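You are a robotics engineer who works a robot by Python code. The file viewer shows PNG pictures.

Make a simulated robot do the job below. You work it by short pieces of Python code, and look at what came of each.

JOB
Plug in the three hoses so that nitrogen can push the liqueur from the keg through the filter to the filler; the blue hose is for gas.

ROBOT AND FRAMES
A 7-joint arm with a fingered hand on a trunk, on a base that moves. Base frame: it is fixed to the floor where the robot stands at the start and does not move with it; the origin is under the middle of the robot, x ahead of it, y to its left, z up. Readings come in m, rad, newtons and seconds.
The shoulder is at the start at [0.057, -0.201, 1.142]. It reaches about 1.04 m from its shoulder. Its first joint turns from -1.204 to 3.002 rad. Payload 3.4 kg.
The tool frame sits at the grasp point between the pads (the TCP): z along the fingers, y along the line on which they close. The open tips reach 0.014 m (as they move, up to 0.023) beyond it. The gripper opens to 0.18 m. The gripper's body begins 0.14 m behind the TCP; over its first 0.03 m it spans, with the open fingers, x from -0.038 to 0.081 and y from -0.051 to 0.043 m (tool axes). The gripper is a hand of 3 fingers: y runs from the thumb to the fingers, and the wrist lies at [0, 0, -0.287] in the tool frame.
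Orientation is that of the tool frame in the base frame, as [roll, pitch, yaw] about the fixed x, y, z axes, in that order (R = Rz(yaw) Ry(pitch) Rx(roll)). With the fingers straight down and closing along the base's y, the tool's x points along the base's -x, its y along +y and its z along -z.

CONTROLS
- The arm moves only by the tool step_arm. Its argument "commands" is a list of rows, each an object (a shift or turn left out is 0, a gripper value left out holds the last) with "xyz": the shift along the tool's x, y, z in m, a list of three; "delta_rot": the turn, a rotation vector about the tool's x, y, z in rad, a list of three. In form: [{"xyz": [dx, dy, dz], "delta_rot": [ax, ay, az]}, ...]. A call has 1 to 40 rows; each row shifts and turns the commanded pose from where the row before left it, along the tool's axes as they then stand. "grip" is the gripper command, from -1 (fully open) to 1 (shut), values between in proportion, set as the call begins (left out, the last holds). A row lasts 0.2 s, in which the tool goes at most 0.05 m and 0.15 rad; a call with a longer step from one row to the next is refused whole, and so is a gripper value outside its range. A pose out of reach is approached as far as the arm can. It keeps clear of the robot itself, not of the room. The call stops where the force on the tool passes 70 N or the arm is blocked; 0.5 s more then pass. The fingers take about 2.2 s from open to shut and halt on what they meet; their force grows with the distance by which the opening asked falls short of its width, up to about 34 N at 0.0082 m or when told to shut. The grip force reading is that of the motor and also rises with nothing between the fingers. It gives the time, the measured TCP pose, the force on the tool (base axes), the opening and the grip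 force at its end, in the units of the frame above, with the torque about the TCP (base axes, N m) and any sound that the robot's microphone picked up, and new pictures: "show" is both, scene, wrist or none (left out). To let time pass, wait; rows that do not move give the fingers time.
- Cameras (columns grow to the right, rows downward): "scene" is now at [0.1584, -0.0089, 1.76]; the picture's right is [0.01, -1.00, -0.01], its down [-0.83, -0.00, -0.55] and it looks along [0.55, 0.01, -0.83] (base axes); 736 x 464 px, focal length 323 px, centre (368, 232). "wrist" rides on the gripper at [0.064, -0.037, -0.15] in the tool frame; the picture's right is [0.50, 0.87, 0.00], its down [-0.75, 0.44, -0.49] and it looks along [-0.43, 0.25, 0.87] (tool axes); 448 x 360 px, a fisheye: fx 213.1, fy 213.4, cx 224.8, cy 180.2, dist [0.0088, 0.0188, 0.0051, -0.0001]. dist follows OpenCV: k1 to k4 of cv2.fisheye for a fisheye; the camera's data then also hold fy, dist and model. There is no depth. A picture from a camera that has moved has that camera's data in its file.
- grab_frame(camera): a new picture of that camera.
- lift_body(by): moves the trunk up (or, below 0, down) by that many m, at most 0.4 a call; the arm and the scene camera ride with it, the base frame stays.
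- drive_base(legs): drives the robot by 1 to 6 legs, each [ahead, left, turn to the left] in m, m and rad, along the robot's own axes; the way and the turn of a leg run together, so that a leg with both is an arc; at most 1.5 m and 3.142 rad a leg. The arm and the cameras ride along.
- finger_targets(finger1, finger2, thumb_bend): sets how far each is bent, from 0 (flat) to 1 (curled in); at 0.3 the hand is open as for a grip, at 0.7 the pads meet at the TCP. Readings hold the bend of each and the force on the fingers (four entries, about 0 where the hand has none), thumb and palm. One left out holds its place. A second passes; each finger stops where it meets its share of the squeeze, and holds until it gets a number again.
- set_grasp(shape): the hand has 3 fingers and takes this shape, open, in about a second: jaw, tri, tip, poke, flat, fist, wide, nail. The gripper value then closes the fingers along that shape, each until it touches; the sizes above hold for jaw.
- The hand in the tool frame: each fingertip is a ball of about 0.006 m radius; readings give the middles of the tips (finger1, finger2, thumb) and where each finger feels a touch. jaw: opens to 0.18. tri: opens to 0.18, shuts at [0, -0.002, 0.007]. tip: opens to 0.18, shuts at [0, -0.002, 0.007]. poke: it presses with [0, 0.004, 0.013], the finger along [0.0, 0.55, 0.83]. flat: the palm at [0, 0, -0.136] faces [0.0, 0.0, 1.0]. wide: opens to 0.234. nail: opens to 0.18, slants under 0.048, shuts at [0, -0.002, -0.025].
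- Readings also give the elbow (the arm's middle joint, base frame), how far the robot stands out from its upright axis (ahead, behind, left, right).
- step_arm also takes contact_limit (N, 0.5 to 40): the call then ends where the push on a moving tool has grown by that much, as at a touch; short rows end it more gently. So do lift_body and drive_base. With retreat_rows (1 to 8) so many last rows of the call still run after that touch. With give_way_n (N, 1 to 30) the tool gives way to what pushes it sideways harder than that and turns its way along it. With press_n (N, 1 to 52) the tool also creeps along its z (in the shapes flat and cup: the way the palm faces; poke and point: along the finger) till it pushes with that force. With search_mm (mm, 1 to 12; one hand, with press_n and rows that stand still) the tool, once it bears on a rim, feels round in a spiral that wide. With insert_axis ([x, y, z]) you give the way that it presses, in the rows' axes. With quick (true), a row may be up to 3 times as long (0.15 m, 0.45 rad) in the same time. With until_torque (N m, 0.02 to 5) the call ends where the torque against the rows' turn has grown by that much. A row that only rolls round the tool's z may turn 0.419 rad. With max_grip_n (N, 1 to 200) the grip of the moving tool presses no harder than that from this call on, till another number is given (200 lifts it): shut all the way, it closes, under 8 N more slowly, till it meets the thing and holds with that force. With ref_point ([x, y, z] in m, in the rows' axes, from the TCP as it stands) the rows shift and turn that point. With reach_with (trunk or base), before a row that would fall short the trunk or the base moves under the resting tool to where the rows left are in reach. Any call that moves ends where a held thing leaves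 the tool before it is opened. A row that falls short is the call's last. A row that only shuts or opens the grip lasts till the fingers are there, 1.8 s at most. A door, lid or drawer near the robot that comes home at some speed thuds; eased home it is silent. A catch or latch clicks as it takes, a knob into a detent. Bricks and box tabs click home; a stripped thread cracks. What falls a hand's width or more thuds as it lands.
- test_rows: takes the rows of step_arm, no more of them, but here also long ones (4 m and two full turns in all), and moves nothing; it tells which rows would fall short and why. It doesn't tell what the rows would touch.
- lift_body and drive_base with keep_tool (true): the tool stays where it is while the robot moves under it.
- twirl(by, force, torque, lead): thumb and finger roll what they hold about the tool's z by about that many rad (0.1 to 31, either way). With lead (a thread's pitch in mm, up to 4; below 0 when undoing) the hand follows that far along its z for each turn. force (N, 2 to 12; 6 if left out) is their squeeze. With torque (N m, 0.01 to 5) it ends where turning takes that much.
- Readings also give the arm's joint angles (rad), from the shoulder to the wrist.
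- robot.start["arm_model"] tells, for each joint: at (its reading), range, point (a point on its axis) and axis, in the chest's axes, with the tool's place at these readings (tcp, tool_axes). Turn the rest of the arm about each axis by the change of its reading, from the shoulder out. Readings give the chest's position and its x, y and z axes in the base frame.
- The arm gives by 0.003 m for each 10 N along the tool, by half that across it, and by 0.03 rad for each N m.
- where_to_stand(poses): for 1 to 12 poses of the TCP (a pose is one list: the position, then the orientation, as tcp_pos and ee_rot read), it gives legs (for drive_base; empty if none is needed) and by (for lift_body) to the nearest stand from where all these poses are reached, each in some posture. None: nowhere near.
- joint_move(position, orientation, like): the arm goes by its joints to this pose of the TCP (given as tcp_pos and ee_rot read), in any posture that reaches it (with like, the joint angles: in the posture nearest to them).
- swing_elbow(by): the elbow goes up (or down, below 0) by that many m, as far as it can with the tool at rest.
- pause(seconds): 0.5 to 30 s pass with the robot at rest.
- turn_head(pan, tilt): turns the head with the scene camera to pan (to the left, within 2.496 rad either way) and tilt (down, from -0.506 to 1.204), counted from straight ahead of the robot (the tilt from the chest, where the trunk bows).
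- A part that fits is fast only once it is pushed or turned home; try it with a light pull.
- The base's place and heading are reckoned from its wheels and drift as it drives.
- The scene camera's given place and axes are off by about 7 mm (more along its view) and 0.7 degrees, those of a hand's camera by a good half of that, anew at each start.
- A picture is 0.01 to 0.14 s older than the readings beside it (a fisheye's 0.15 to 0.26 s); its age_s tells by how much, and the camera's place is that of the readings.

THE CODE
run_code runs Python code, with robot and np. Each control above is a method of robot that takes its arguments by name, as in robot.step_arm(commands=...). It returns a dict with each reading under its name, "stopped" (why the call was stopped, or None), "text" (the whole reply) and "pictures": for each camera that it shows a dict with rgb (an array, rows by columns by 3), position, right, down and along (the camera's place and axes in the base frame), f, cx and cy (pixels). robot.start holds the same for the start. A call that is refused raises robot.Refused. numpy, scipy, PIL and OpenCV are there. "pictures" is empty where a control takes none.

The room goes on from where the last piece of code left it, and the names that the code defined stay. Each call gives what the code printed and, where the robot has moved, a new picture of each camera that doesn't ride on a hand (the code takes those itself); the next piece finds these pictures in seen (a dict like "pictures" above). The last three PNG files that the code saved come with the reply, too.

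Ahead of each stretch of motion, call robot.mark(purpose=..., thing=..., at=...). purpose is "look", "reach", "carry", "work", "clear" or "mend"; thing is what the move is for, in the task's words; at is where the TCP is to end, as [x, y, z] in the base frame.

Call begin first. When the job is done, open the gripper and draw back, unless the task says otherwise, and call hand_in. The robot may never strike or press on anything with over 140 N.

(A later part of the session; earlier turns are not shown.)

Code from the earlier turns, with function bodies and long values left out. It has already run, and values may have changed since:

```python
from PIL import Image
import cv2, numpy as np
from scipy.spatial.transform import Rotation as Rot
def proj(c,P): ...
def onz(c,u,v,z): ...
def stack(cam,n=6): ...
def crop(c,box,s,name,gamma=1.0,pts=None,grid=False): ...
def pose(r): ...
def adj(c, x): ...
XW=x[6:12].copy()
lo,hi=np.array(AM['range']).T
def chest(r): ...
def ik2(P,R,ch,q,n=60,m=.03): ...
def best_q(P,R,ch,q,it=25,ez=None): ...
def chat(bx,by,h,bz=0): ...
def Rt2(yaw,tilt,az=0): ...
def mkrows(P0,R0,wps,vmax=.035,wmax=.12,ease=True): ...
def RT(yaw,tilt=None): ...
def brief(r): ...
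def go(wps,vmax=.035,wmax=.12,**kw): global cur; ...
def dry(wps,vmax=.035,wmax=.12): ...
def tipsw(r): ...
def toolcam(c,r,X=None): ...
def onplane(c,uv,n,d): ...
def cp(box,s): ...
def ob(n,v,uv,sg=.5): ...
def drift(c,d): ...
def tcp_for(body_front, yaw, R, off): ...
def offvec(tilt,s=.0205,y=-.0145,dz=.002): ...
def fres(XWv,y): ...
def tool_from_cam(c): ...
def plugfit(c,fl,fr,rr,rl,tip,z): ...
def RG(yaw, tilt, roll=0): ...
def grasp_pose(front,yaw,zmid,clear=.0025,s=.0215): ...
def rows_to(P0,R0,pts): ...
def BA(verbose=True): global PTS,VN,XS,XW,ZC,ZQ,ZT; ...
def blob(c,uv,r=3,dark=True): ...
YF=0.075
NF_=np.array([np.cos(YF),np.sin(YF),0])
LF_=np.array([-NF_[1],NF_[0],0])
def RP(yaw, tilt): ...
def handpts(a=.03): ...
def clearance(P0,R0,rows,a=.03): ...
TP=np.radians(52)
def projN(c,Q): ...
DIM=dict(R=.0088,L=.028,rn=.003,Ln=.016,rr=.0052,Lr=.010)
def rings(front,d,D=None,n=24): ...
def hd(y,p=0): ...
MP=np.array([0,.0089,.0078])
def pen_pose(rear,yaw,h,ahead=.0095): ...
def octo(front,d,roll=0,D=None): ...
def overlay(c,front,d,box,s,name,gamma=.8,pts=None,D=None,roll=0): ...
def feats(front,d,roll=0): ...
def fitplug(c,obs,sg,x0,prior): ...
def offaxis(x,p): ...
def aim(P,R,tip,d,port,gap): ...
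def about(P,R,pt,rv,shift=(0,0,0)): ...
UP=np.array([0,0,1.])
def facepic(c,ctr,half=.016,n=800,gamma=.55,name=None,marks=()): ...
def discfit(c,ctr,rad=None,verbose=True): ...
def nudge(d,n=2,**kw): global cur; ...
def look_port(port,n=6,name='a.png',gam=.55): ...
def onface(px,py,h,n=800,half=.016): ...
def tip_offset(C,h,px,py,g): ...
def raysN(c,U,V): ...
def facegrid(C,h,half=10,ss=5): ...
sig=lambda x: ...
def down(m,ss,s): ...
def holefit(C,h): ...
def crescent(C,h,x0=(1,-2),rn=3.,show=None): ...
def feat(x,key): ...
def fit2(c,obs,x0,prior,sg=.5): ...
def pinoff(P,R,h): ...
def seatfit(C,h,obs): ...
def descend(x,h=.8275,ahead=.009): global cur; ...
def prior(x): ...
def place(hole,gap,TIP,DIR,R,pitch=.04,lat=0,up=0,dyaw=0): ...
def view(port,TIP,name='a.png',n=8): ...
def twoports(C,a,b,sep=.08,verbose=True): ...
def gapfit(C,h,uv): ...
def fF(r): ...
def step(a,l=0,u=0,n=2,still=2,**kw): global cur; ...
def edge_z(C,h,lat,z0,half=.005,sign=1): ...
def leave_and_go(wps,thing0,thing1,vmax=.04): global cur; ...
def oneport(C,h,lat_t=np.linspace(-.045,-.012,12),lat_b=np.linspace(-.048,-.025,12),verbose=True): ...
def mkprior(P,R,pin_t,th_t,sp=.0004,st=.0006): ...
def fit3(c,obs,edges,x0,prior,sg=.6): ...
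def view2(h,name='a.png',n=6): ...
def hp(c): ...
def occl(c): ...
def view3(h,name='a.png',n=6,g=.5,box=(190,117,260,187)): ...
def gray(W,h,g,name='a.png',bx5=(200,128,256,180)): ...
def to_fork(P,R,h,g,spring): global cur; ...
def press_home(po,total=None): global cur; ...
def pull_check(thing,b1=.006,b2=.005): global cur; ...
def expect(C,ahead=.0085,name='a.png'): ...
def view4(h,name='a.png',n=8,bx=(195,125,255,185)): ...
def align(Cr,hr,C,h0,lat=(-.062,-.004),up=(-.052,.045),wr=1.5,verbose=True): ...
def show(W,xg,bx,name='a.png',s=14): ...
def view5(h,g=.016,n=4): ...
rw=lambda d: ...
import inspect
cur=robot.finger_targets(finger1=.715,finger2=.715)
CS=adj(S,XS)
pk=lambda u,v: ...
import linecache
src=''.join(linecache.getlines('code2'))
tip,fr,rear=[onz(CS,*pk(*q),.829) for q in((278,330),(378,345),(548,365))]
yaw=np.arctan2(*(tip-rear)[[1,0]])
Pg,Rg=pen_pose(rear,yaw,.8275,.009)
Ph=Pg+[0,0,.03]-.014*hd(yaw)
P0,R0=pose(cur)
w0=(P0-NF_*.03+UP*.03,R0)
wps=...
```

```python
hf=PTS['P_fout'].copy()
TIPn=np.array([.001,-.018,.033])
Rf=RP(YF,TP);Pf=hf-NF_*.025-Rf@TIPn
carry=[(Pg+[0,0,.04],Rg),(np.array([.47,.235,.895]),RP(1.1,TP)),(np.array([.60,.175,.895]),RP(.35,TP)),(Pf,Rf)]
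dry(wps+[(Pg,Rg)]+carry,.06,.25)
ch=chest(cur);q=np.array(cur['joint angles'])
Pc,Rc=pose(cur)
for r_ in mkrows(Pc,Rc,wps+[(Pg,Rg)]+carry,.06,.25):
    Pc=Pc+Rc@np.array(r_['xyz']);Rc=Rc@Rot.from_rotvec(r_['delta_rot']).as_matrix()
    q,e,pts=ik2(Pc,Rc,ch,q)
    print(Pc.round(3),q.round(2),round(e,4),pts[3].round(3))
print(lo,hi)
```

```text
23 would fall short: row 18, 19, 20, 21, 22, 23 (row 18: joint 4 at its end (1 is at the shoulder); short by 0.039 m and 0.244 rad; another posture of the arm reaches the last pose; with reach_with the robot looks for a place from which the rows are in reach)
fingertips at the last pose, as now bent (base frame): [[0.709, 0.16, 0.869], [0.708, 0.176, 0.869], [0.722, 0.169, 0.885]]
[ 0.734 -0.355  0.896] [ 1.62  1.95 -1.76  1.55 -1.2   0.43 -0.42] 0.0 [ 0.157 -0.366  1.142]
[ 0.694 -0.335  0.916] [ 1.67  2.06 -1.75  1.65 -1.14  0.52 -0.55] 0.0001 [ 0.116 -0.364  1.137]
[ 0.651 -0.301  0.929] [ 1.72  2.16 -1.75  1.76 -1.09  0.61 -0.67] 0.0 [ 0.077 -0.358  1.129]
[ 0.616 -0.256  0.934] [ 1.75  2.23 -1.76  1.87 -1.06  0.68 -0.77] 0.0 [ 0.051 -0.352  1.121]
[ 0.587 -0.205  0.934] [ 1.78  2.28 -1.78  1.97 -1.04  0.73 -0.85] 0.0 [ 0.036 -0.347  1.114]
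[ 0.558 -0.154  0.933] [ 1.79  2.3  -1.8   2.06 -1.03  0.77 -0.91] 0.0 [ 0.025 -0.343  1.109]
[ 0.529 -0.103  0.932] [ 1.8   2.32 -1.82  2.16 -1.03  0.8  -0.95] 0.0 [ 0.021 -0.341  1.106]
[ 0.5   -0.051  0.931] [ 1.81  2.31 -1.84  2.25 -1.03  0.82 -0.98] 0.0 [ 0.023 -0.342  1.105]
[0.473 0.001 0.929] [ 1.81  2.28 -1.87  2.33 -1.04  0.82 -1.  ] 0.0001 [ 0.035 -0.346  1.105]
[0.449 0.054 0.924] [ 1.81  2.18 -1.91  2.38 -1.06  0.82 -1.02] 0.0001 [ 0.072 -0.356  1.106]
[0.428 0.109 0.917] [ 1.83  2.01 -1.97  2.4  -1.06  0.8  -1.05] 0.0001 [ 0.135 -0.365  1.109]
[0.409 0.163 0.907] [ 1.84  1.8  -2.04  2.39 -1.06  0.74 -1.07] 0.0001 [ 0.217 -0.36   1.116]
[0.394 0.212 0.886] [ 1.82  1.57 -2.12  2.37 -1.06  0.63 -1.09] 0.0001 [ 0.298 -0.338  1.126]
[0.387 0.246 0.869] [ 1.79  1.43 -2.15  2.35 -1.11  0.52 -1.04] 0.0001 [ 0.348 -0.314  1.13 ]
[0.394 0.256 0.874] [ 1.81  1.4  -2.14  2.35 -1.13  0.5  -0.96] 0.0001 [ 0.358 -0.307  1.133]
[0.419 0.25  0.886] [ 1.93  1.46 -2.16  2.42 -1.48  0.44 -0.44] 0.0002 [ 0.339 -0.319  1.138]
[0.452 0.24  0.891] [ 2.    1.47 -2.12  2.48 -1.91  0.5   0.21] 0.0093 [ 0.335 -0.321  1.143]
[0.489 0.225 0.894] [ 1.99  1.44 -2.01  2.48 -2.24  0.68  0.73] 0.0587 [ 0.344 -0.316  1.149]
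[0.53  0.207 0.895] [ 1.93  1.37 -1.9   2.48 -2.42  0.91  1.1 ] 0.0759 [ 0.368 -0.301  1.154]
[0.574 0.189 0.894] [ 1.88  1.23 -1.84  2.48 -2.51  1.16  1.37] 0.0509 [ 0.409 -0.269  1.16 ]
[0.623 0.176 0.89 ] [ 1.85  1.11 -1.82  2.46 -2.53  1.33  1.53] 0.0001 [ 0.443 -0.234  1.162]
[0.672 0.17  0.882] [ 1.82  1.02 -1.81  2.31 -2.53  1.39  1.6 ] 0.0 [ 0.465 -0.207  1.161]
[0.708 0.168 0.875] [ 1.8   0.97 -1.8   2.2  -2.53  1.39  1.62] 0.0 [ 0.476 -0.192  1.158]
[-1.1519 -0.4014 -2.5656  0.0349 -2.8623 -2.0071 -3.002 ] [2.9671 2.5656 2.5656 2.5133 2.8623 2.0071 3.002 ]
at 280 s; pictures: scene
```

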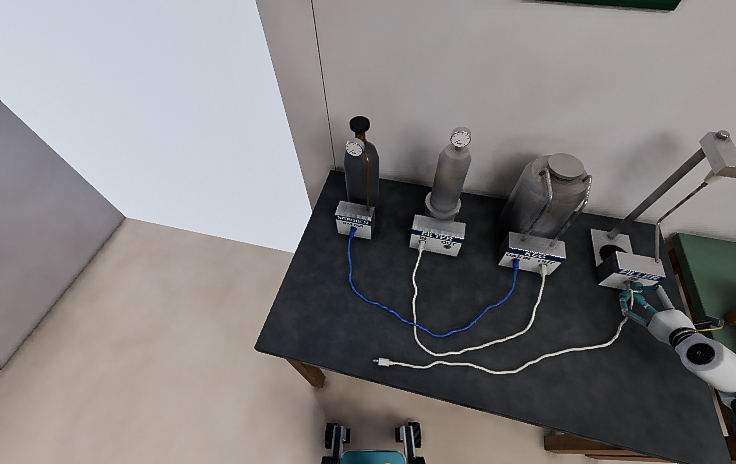

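```python
carry=[(Pg+[0.01,0,.04],Rg),(np.array([.51,.235,.895]),RP(1.4,TP)),(np.array([.61,.195,.895]),RP(.8,TP)),(np.array([.675,.172,.888]),RP(.3,TP)),(Pf,Rf)]
dry(wps+[(Pg,Rg)]+carry,.05,.2)
q=np.array(cur['joint angles']);Pc,Rc=pose(cur)
for r_ in mkrows(Pc,Rc,wps+[(Pg,Rg)]+carry,.05,.2):
    Pc=Pc+Rc@np.array(r_['xyz']);Rc=Rc@Rot.from_rotvec(r_['delta_rot']).as_matrix()
    q,e,pts=ik2(Pc,Rc,ch,q)
    if Pc[1]>.15:print(Pc.round(3),q.round(2),round(e,4),pts[3].round(3))
```

```text
28 every row is in reach
fingertips at the last pose, as now bent (base frame): [[0.709, 0.16, 0.869], [0.708, 0.176, 0.869], [0.723, 0.169, 0.885]]
[0.402 0.182 0.903] [ 1.84  1.71 -2.06  2.38 -1.05  0.72 -1.09] 0.0001 [ 0.249 -0.354  1.121]
[0.391 0.222 0.882] [ 1.81  1.54 -2.12  2.37 -1.08  0.6  -1.08] 0.0001 [ 0.311 -0.332  1.127]
[0.388 0.249 0.865] [ 1.78  1.41 -2.14  2.34 -1.11  0.51 -1.04] 0.0 [ 0.352 -0.311  1.129]
[0.4   0.257 0.871] [ 1.79  1.38 -2.13  2.32 -1.08  0.51 -1.03] 0.0 [ 0.364 -0.304  1.132]
[0.435 0.251 0.883] [ 1.85  1.41 -2.12  2.3  -1.13  0.5  -0.89] 0.0002 [ 0.353 -0.311  1.136]
[0.479 0.241 0.89 ] [ 1.89  1.44 -2.12  2.27 -1.2   0.47 -0.74] 0.0003 [ 0.346 -0.315  1.138]
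[0.52  0.23  0.894] [ 1.94  1.45 -2.12  2.25 -1.36  0.45 -0.47] 0.0001 [ 0.342 -0.317  1.141]
[0.554 0.217 0.895] [ 2.01  1.45 -2.12  2.26 -1.68  0.46 -0.01] 0.0001 [ 0.342 -0.317  1.147]
[0.586 0.205 0.895] [ 2.04  1.42 -2.08  2.3  -2.02  0.55  0.48] 0.0001 [ 0.352 -0.311  1.154]
[0.615 0.193 0.894] [ 2.02  1.35 -2.02  2.34 -2.27  0.71  0.88] 0.0 [ 0.371 -0.298  1.162]
[0.642 0.184 0.892] [ 1.98  1.26 -1.96  2.35 -2.42  0.91  1.18] 0.0 [ 0.399 -0.277  1.169]
[0.667 0.176 0.888] [ 1.94  1.15 -1.92  2.33 -2.5   1.11  1.41] 0.0002 [ 0.431 -0.246  1.174]
[0.69  0.171 0.881] [ 1.9   1.02 -1.89  2.26 -2.51  1.3   1.59] 0.0002 [ 0.464 -0.208  1.175]
[0.708 0.168 0.875] [ 1.87  0.95 -1.88  2.19 -2.51  1.37  1.66] 0.0 [ 0.478 -0.187  1.173]
at 280 s; pictures: scene
```

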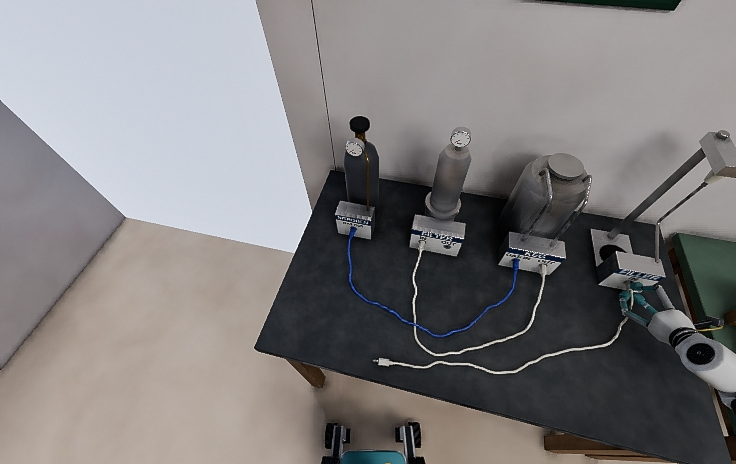

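```python
leave_and_go(wps,'plug of the white hose in filler IN','free plug of the second white hose')
W=stack('wrist',5);C=adj(W,XW);box=(200,115,290,205)
crop(C,box,10,'a.png',.6,pts=[proj(C,p_) for p_ in(tip,fr,rear)])
print(cur['joint angles'],cur['elbow'])
```

```text
clear None [0.1, -0.3, -0.4] None
stopped None
t 287.3
tcp_pos [0.3862, 0.2453, 0.8687]
ee_rot [-2.24, 0.003, 0.194]
force [-0.2, 0.0, 0.0]
torque [0.01, 0.02, -0.01]
finger_gap 0.0271
gripper_force 0.2
bend [0.64, 0.64, 0.64]
finger forces [0.1, 0.1, 0.1, 0.0, 0.0, 0.0]
fingertips [[0.0177, 0.0105, 0.007], [-0.0185, 0.0099, 0.007], [-0.0002, -0.0192, 0.0078]]
joint angles [1.782, 1.419, -2.121, 2.358, -1.134, 0.527, -0.998]
elbow [0.3524, -0.3112, 1.1318]
joints allow a turn about the tool's z of [4.014, -1.92]
[1.782, 1.419, -2.121, 2.358, -1.134, 0.527, -0.998] [0.3524, -0.3112, 1.1318]
at 287 s; pictures: scene, b.png, a.png
```

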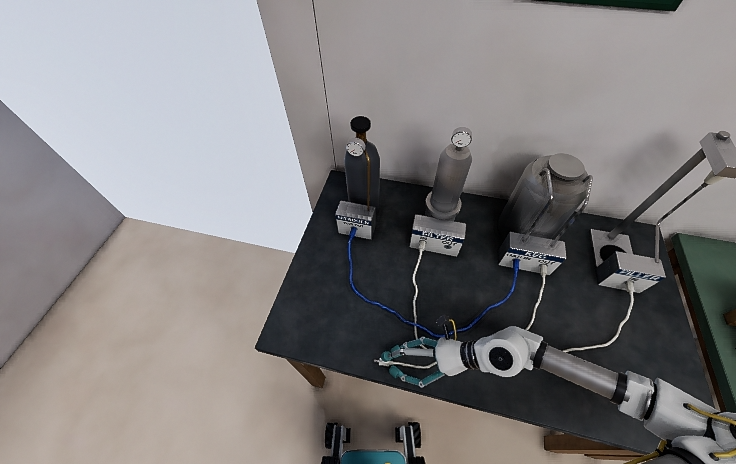

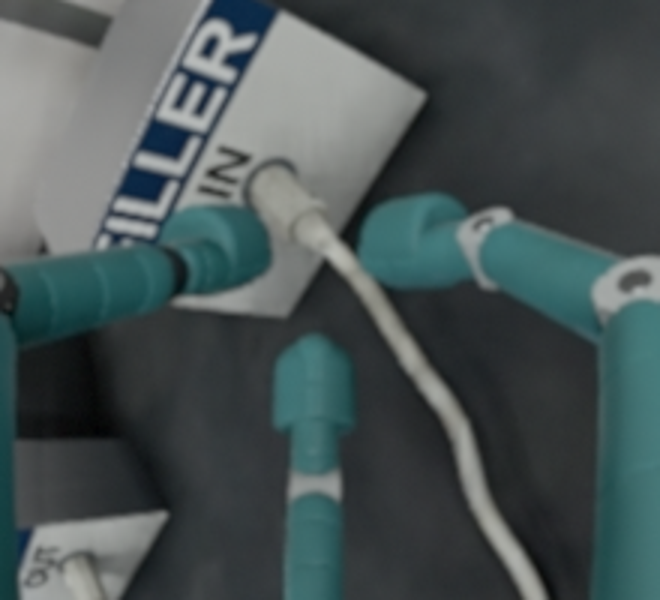

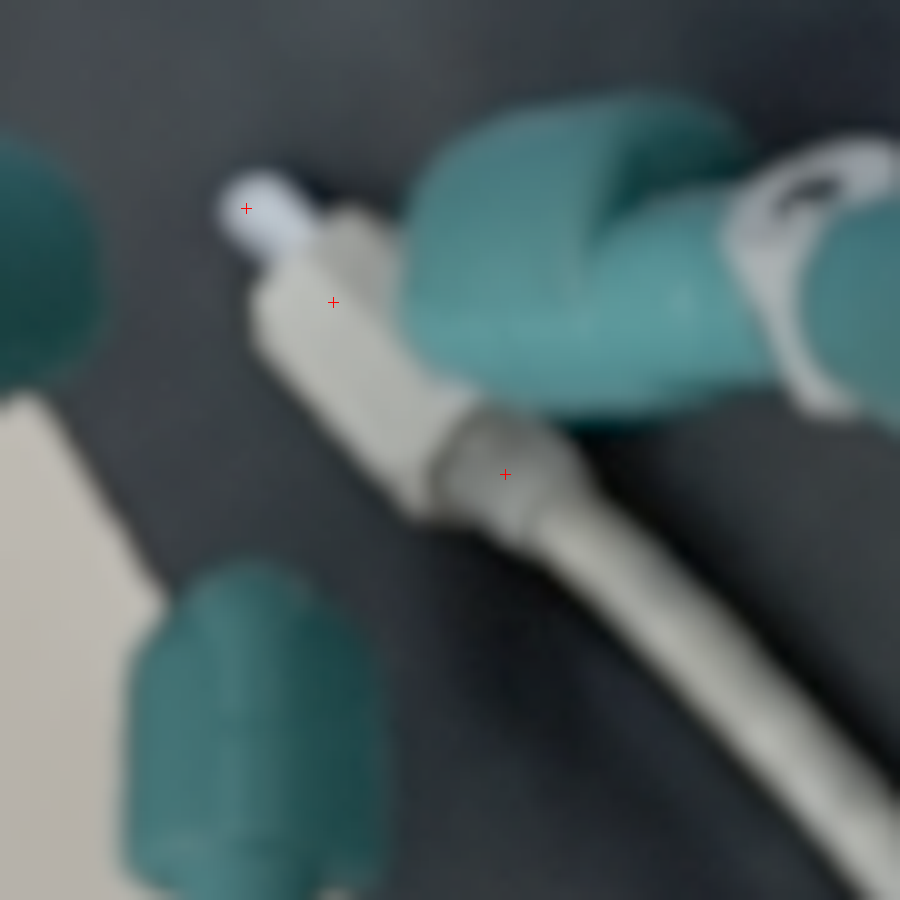

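```python
pw=lambda u,v,b=box,s=10:(b[0]+u/s-.5,b[1]+v/s-.5)
x=fit2(C,{'tip':pw(250,203),'rear':pw(487,458),'rel':pw(553,516)},np.r_[fr[:2],.8283,yaw,0,0],lambda x:[(x[2]-.8283)/.0003,x[4]/.02,x[5]/.05])
overlay(C,x[:3],hd(x[3],x[4]),np.array(box),10,'a.png',.6,roll=x[5])
print(feat(x,'rear'),rear)
```

```text
plug [0.3791 0.2832 0.8283 1.751  0.0008 0.    ] sd [0.014  0.0153 0.05  ] res [-0.1  0.2  0.3 -1.  -0.3  0.8 -0.   0.   0. ]
[0.3841 0.2557 0.8283] [0.3847 0.2524 0.829 ]
at 287 s; pictures: a.png
```

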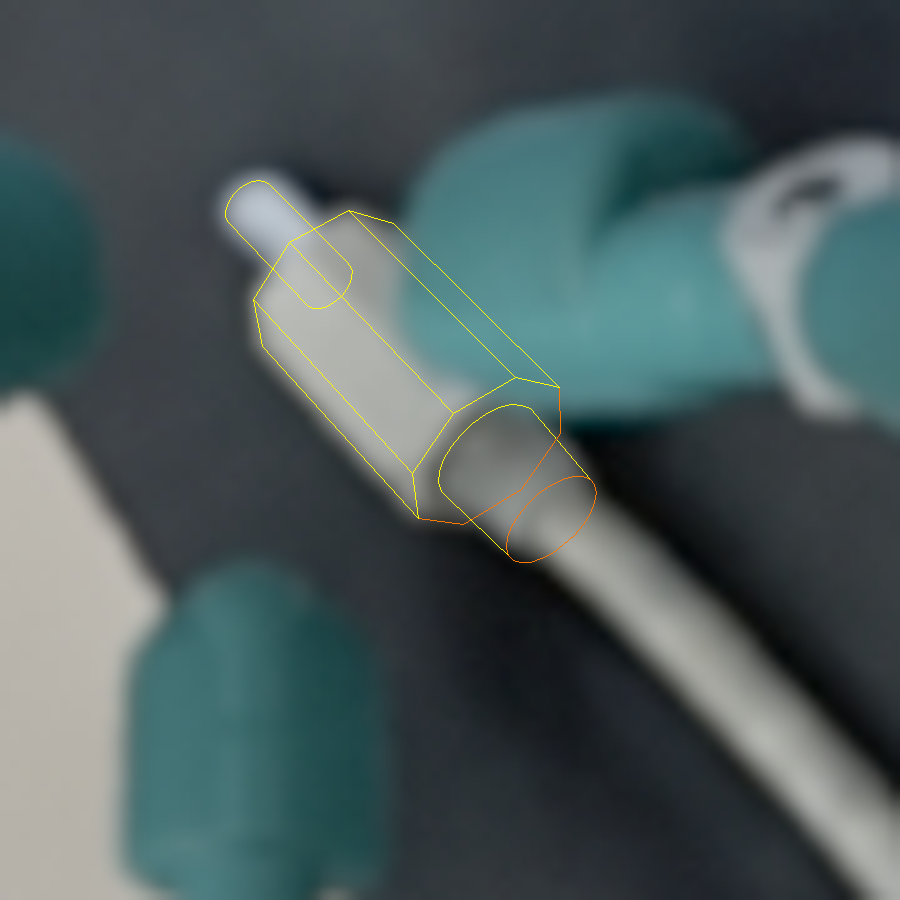

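```python
Pg,Rg=pen_pose(feat(x,'rear'),x[3],.8267,.009)
robot.mark(purpose='reach',thing='free plug of the second white hose',at=[float(a) for a in Pg])
Pg,Rg=descend(x,.8267,.009);brief(cur)
W=stack('wrist',5);C=adj(W,XW);C0=W;P,R=tool_from_cam(W)
print(tipsw(cur) if 'tipsw' in globals() else '')
overlay(C,x[:3],hd(x[3],x[4]),np.array(box),10,'a.png',.6,roll=x[5])
t=np.array(cur['fingertips']);d=hd(x[3]);lft=np.cross(UP,d)
for i in range(3):
    e=P+R@t[i]-feat(x,'rear');print(i,np.round([e@d,e@lft,e[2]],4))
```

```text
stopped stopped in row 9: the force on the tool changed by as much as was asked; the commanded pose now lies on the row's line, as far along as the tool got
t 290.1
tcp_pos [0.3834, 0.2641, 0.8393]
ee_rot [-2.235, -0.003, 0.177]
force [-0.1, -0.9, 3.5]
torque [0.01, 0.02, 0.02]
finger_gap 0.0257
gripper_force 0.1
bend [0.64, 0.64, 0.64]
finger forces [1.5, 1.8, 0.1, 0.0, 0.0, 0.0]
fingertips [[0.0173, 0.0085, 0.0074], [-0.0179, 0.0093, 0.0067], [-0.0002, -0.0192, 0.0078]]
joint angles [1.712, 1.333, -2.15, 2.334, -1.222, 0.401, -0.946]
elbow [0.3773, -0.293, 1.127]
touch [[0.015, 0.0113, 0.0148], [-0.0158, 0.0121, 0.0155], None]
joints allow a turn about the tool's z of [4.189, -2.094]
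stopped in row 9 the force on the tool changed by as much as was asked; the commanded pose now lies on the row's line, as far along as the tool got
[array([0.4004, 0.2677, 0.8281]), array([0.3659, 0.2605, 0.8278]), array([0.38  , 0.2818, 0.8496])]
0 [ 0.0088 -0.0179  0.001 ]
1 [0.0078 0.0173 0.0007]
2 [ 0.0262 -0.0004  0.0225]
at 290 s; pictures: scene, a.png
```

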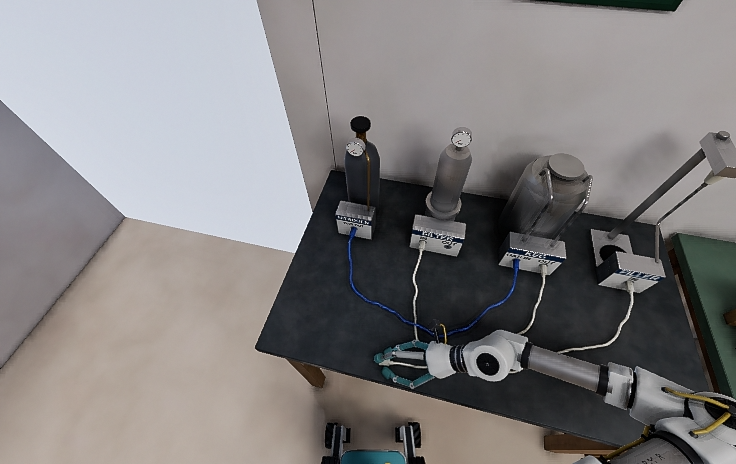

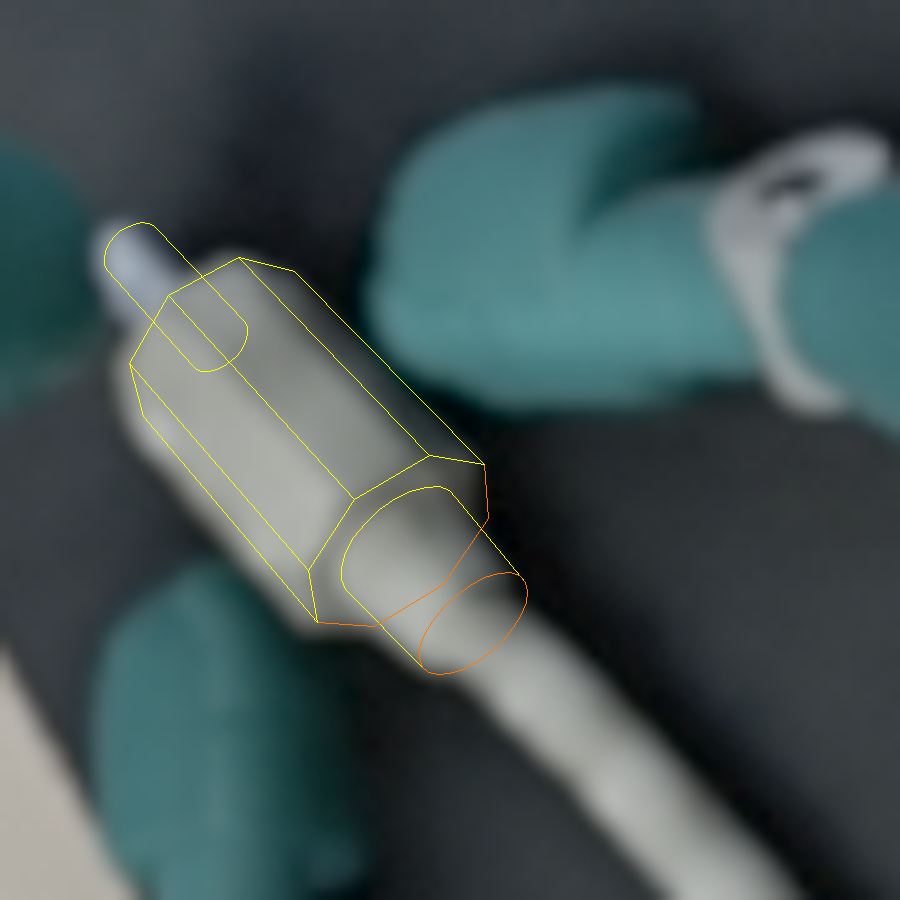

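```python
cur=robot.finger_targets(thumb_bend=.665);print(cur['force'],cur['finger forces'],cur['fingertips'])
cur=robot.finger_targets(finger1=.72,finger2=.72);print(cur['force'],cur['finger forces'],cur['fingertips'],cur['touch'],cur['bend'])
W=stack('wrist',3);C=adj(W,XW);P,R=tool_from_cam(W)
overlay(C,x[:3],hd(x[3],x[4]),np.array(box),10,'a.png',.6,roll=x[5])
```

```text
[-0.7, 0.2, 3.0] [1.8, 1.3, 0.0, 0.0, 0.0, 0.1] [[0.0173, 0.0085, 0.0074], [-0.0179, 0.0093, 0.0067], [0.0005, -0.0155, 0.0073]]
[0.2, 0.8, -0.2] [6.7, 6.6, 0.0, 0.1, 0.2, 0.1] [[0.012, 0.0041, 0.0078], [-0.0129, 0.0049, 0.007], [0.0005, -0.0155, 0.0073]] [[0.0086, 0.0042, 0.0078], [-0.0094, 0.0041, 0.0077], None] [0.67, 0.67, 0.66]
at 292 s; pictures: scene, a.png
```

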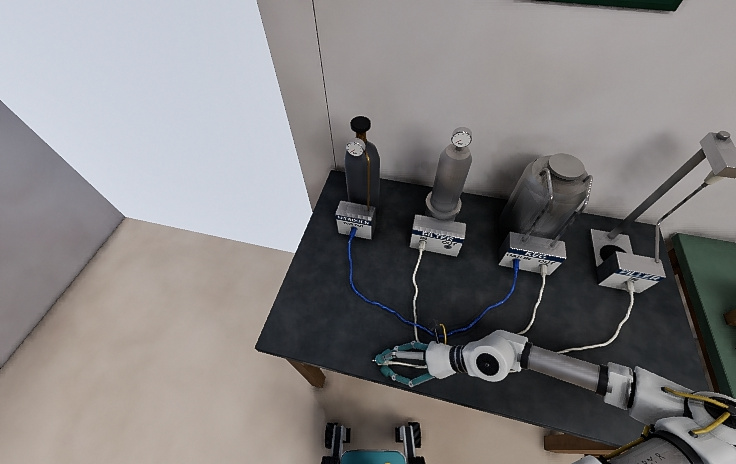

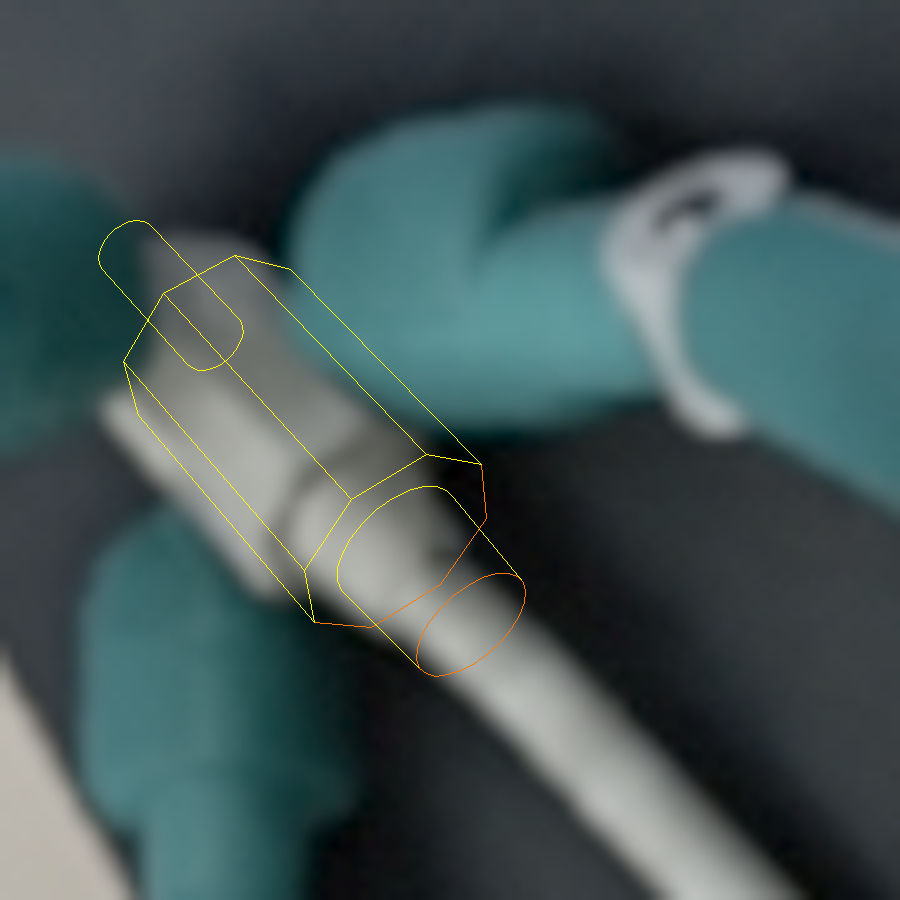

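```python
b2=(200,128,260,188)
crop(C,b2,15,'b.png',.5)
t=np.array(cur['fingertips']);pin=P+R@(.5*(t[0]+t[1]))
def pr(z):
    d=hd(z[3],z[4]);u=np.cross(d,UP);u/=np.linalg.norm(u);v=np.cross(u,d)
    return [(pin-z[:3])@u/.0004,(pin-z[:3])@v/.002,z[5]/.3,z[4]/.2]
x1=fit2(C,{'rear':pw(352,517),'rel':pw(420,583),'F3':pw(102,405)},x.copy(),pr)
overlay(C,x1[:3],hd(x1[3],x1[4]),np.array(b2),15,'a.png',.5,roll=x1[5])
print(R.T@(feat(x1,'tip')-P),R.T@hd(x1[3],x1[4]),(pin-feat(x1,'rear'))@hd(x1[3],x1[4]))
```

```text
plug [ 0.377   0.2854  0.8291  1.8276 -0.1035 -0.1585] sd [0.0347 0.0596 0.2126] res [-0.1 -0.7  0.1  0.5  0.   0.1  0.   0.  -0.5 -0.5]
[-0.0032 -0.0135  0.0361] [-0.0801 -0.5301  0.8442] 0.009247490030073064
at 292 s; pictures: b.png, a.png
```

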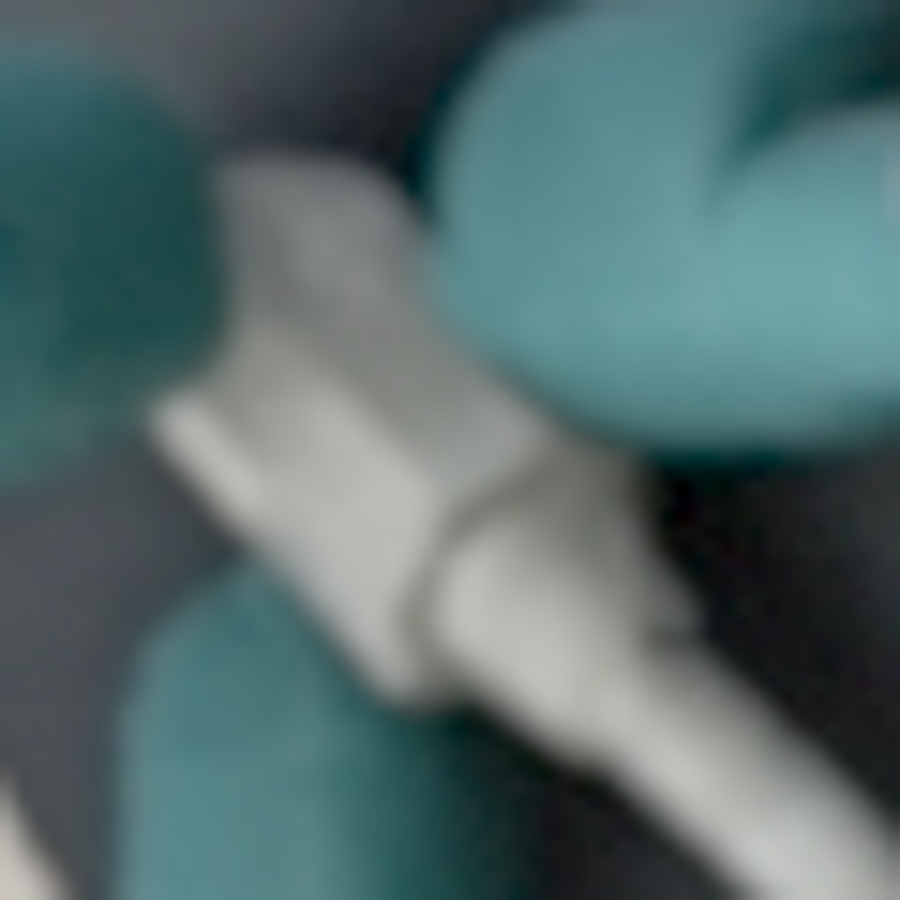

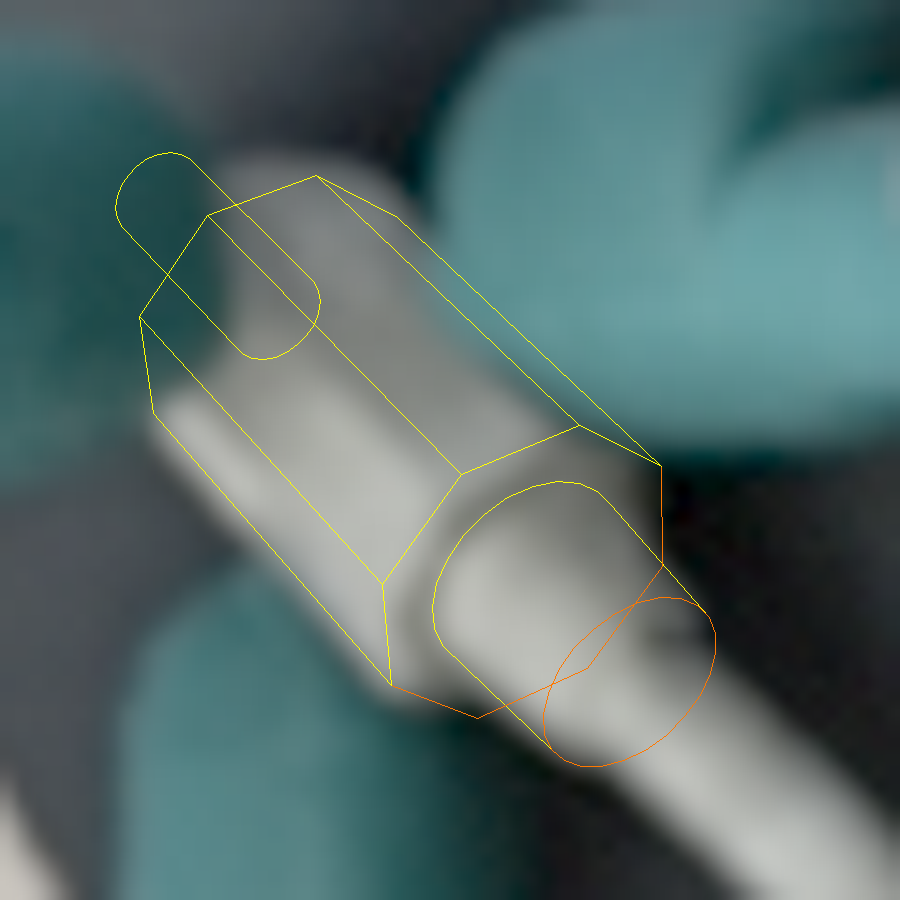

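```python
P0,R0=pose(cur)
Rf=RP(YF-.04,TP);Pf=hf-NF_*.024-Rf@TIPn
carry=[(P0+[0.008,0,.035],R0),(np.array([.51,.235,.895]),RP(1.4,TP)),(np.array([.61,.195,.895]),RP(.8,TP)),(np.array([.675,.172,.888]),RP(.3,TP)),(Pf,Rf)]
rows=mkrows(P0,R0,carry,.022,.1);tr=robot.test_rows(commands=rows);print(len(rows),tr['text'])
if tr['text'].startswith('every row'):
    robot.mark(purpose='carry',thing='plug of the second white hose to filter OUT',at=[float(a) for a in Pf])
    go(carry,vmax=.022,wmax=.1);brief(cur)
    W=stack('wrist',4);C=adj(W,XW);P,R=tool_from_cam(W)
    crop(C,(120,60,340,260),4,'b.png',.7,pts=[proj(C,hf),proj(C,PTS['P_fin'])])
    crop(C,(190,115,260,190),13,'a.png',.55,pts=[proj(C,hf)])
```

```text
22 every row is in reach
fingertips at the last pose, as now bent (base frame): [[0.713, 0.159, 0.868], [0.711, 0.184, 0.868], [0.723, 0.171, 0.884]]
stopped None
t 296.9
tcp_pos [0.7076, 0.1721, 0.8777]
ee_rot [-2.234, 0.006, -1.539]
force [0.1, -0.3, -0.7]
torque [-0.03, 0.0, 0.03]
finger_gap 0.0074
gripper_force 6.9
bend [0.67, 0.67, 0.66]
finger forces [6.6, 6.5, 0.0, 0.0, 0.3, 0.0]
fingertips [[0.012, 0.0041, 0.0078], [-0.0132, 0.0038, 0.0085], [0.0005, -0.0155, 0.0073]]
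joint angles [1.808, 0.927, -1.794, 2.192, -2.515, 1.454, 1.669]
elbow [0.4845, -0.1766, 1.1645]
touch [[0.008, 0.0035, 0.0078], [-0.0096, 0.0035, 0.0078], None]
joints allow a turn about the tool's z of [2.094, -5.236]
at 297 s; pictures: scene, b.png, a.png
```

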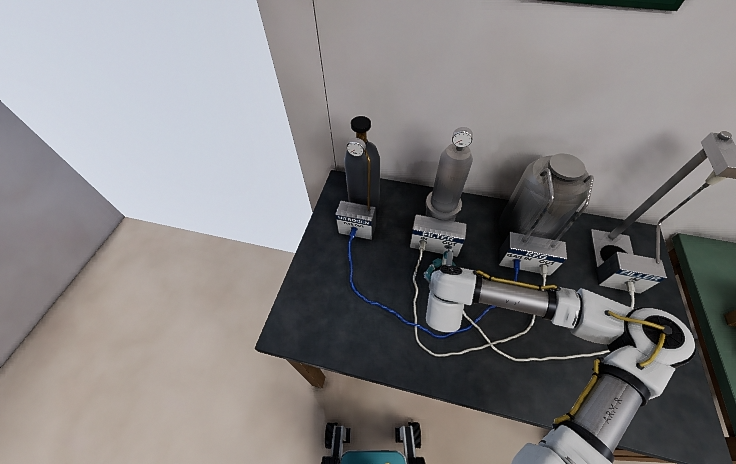

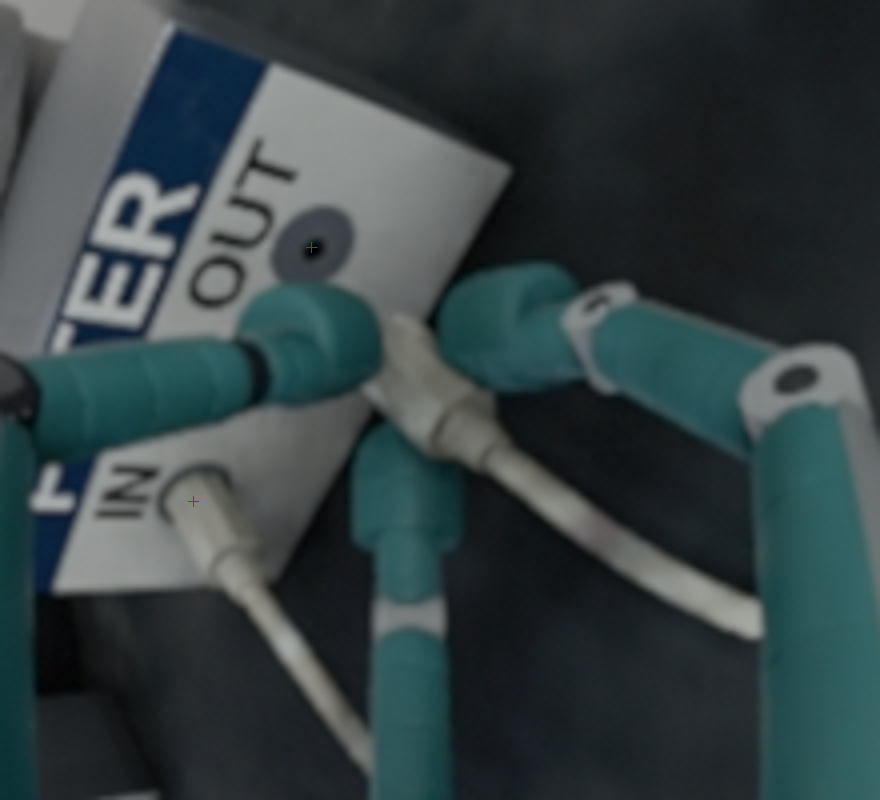

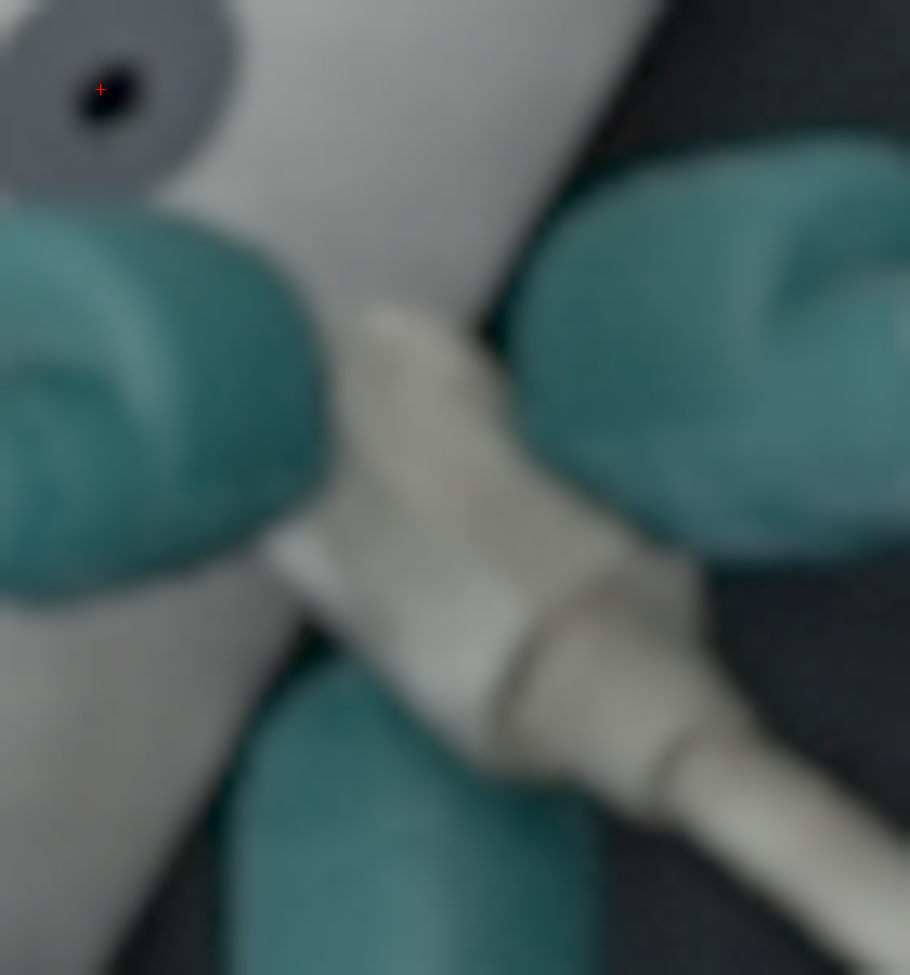

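```python
h1=oneport(C,hf.copy(),lat_t=np.linspace(-.033,.005,12),lat_b=np.linspace(-.034,-.015,12))
try:
    a_,b_=twoports(C,h1.copy(),h1+.08*LF_);print(a_,b_)
except Exception as e_:print(e_)
b3=(190,115,260,190);p3=lambda u,v:pw(u,v,b3,13)
t=np.array(cur['fingertips']);pin=P+R@(.5*(t[0]+t[1]))
x0=np.r_[pin+.018*NF_,YF,0,0]
x2=fit3(C,{'rear':p3(590,672),'rel':p3(699,766),'F3':p3(268,540),'F1':p3(385,303),'B3':p3(485,768),'B0':p3(702,565)},[],x0,pr)
d2=hd(x2[3],x2[4])
overlay(C,x2[:3],d2,np.array(b3),13,'a.png',.55,roll=x2[5],pts=[proj(C,h1)])
u_=np.cross(d2,UP);u_/=np.linalg.norm(u_);v_=np.cross(u_,d2)
print('TIP',R.T@(feat(x2,'tip')-P),'DIR',R.T@d2,'pin ahead',(pin-feat(x2,'rear'))@d2,'pin up',(pin-x2[:3])@v_,'thumb up',(P+R@t[2]-x2[:3])@v_)
e=feat(x2,'tip')-h1;print('tip off',e@NF_,e@LF_,e[2]);print(pinoff(P,R,h1))
```

```text
top 12 0.03347 bottom 12 -0.04829 k 0.9998 hole [0.7702 0.1722 0.8678]
too many indices for array: array is 1-dimensional, but 2 were indexed
plug [ 0.728   0.1746  0.8654  0.1016 -0.1089 -0.4575] res [ 2.6  1.3  0.1  1.6  0.7 -4.1 -1.9  5.2 -0.7 -2.3 -1.4 -0.9 -0.8  0.4
 -1.5 -0.5]
TIP [-0.0024 -0.0117  0.0352] DIR [-0.0685 -0.5244  0.8487] pin ahead 0.01184729874885664 pin up 0.0008972824730001483 thumb up 0.017870326337498313
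tip off -0.026824410908128815 0.0058997434585600595 -0.0040814992701426744
[-0.0579  0.0054  0.0002]
at 297 s; pictures: a.png
```

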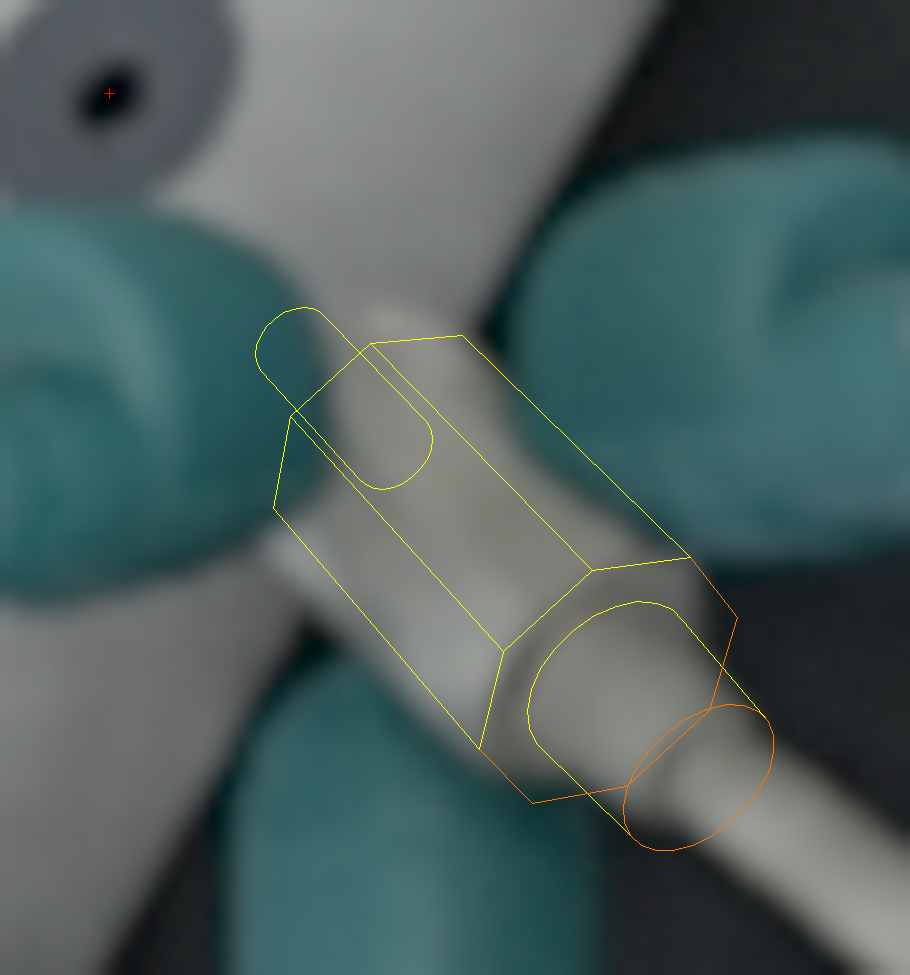

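```python
x2=fit3(C,{'rear':p3(592,672),'rel':p3(699,766),'F3':p3(266,545),'F0':p3(383,303),'F7':p3(465,330),'B3':p3(485,768),'B7':p3(702,565)},[(3,p3(370,665))],x0,pr)
d2=hd(x2[3],x2[4])
im=C['rgb'].mean(2);G={'rgb':np.dstack([np.clip((im-25)*2.6,0,255)]*3)};G.update({k:v for k,v in C.items() if k!='rgb'})
b4=np.array((202,130,256,186))
Image.fromarray(np.hstack([overlay(C,x2[:3],d2,b4,16,None,.55,roll=x2[5]),overlay(G,x2[:3],d2,b4,16,None,1.,roll=x2[5])])).save('a.png')
def rep(x2,h):
    d2=hd(x2[3],x2[4]);u_=np.cross(d2,UP);u_/=np.linalg.norm(u_);v_=np.cross(u_,d2);t=np.array(cur['fingertips']);pin=P+R@(.5*(t[0]+t[1]))
    print('TIP',R.T@(feat(x2,'tip')-P),'DIR',R.T@d2,'pin ahead',(pin-feat(x2,'rear'))@d2,'pin up',(pin-x2[:3])@v_,'thumb up',(P+R@t[2]-x2[:3])@v_)
    e=feat(x2,'tip')-h;print('tip off',e@NF_,e@LF_,e[2]);print(pinoff(P,R,h))
rep(x2,h1)
```

```text
plug [ 0.7297  0.1748  0.8672  0.0985 -0.0435 -0.0278] res [ 0.4 -0.3 -1.1  0.1 -0.2 -1.7 -0.1  1.6 -0.9  1.1  0.3  1.1  0.1 -0.2
 -1.5 -0.6  0.  -0.1 -0.2]
TIP [-0.0025 -0.015   0.0349] DIR [-0.066  -0.579   0.8127] pin ahead 0.01038296028127762 pin up 5.108995806781723e-05 thumb up 0.01637372706462494
tip off -0.025111045013428722 0.00591955347846882 -0.0012605001195170606
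[-0.0579  0.0054  0.0002]
at 297 s; pictures: a.png
```

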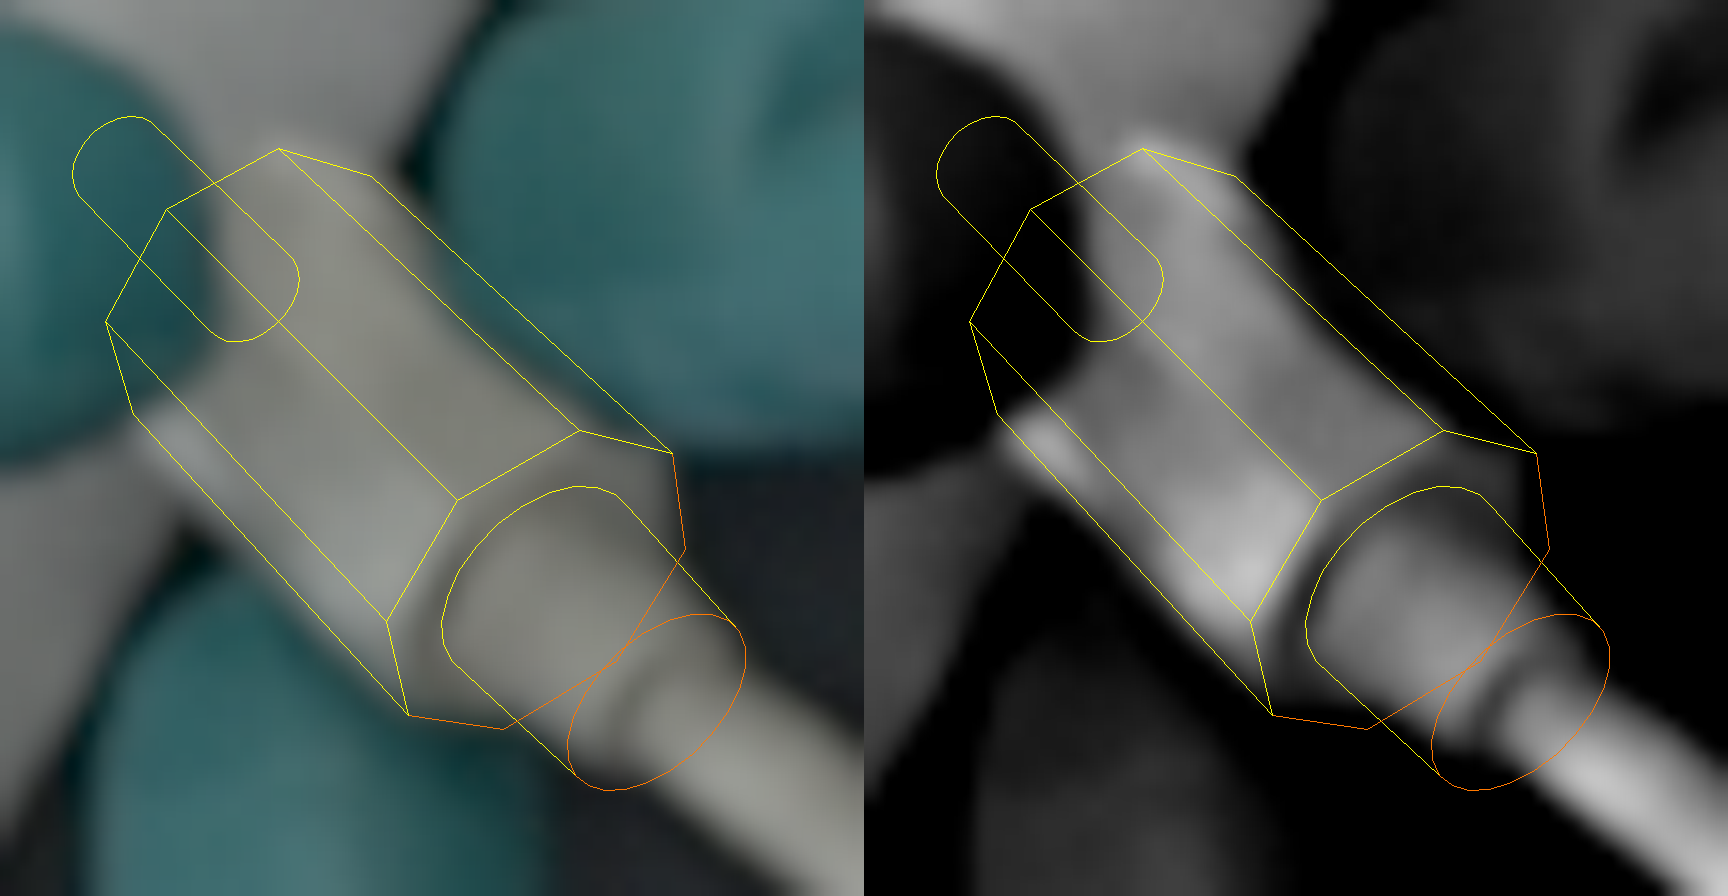

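```python
TIP=R.T@(feat(x2,'tip')-P);DIR=R.T@d2;ROLL=x2[5];h=h1.copy();Cr,hr=C,h.copy();ALN=((-.036,.03),(-.052,.045))
Pn,Rn=place(h,.004,TIP,DIR,R,pitch=-.015)
P0,R0=pose(cur);Pc=P0+(Pn-P);Rc=Rn@R.T@R0
robot.mark(purpose='carry',thing='plug of the second white hose into filter OUT',at=[float(a) for a in Pc])
go([(Pc-NF_*.009,Rc),(Pc,Rc)],vmax=.005,wmax=.03,contact_limit=2.5);print(cur['stopped'],fF(cur),cur['finger forces'],cur['fingertips'])
W=stack('wrist',4);C=adj(W,XW);P,R=tool_from_cam(W);h=align(Cr,hr,C,h,*ALN)
e=P+R@TIP-h;print('tip off',e@NF_,e@LF_,e[2],'dir',np.arctan2((R@DIR)[1],(R@DIR)[0])-YF,(R@DIR)[2])
b4=np.array((194,122,256,186))
Image.fromarray(np.hstack([facepic(C,h,n=896,gamma=.45),overlay(C,P+R@(TIP-DIM['Ln']*DIR),R@DIR,b4,14,None,.55,roll=ROLL,pts=[proj(C,h)])])).save('a.png')
```

```text
None [ 0.02  0.3  -0.3 ] [6.5, 6.6, 0.0, 0.0, 0.2, 0.1] [[0.012, 0.0041, 0.0078], [-0.0132, 0.0038, 0.0085], [0.0005, -0.0155, 0.0073]]
align n 5172 rms 0.48 hole [0.7684 0.1725 0.8717] rot [-0.0003 -0.0002  0.0001]
tip off -0.0017448006289085675 -0.0013160541241420403 -0.0023038668847524812 dir 0.00044673622811486347 -0.011005150301855773
at 299 s; pictures: scene, a.png
```

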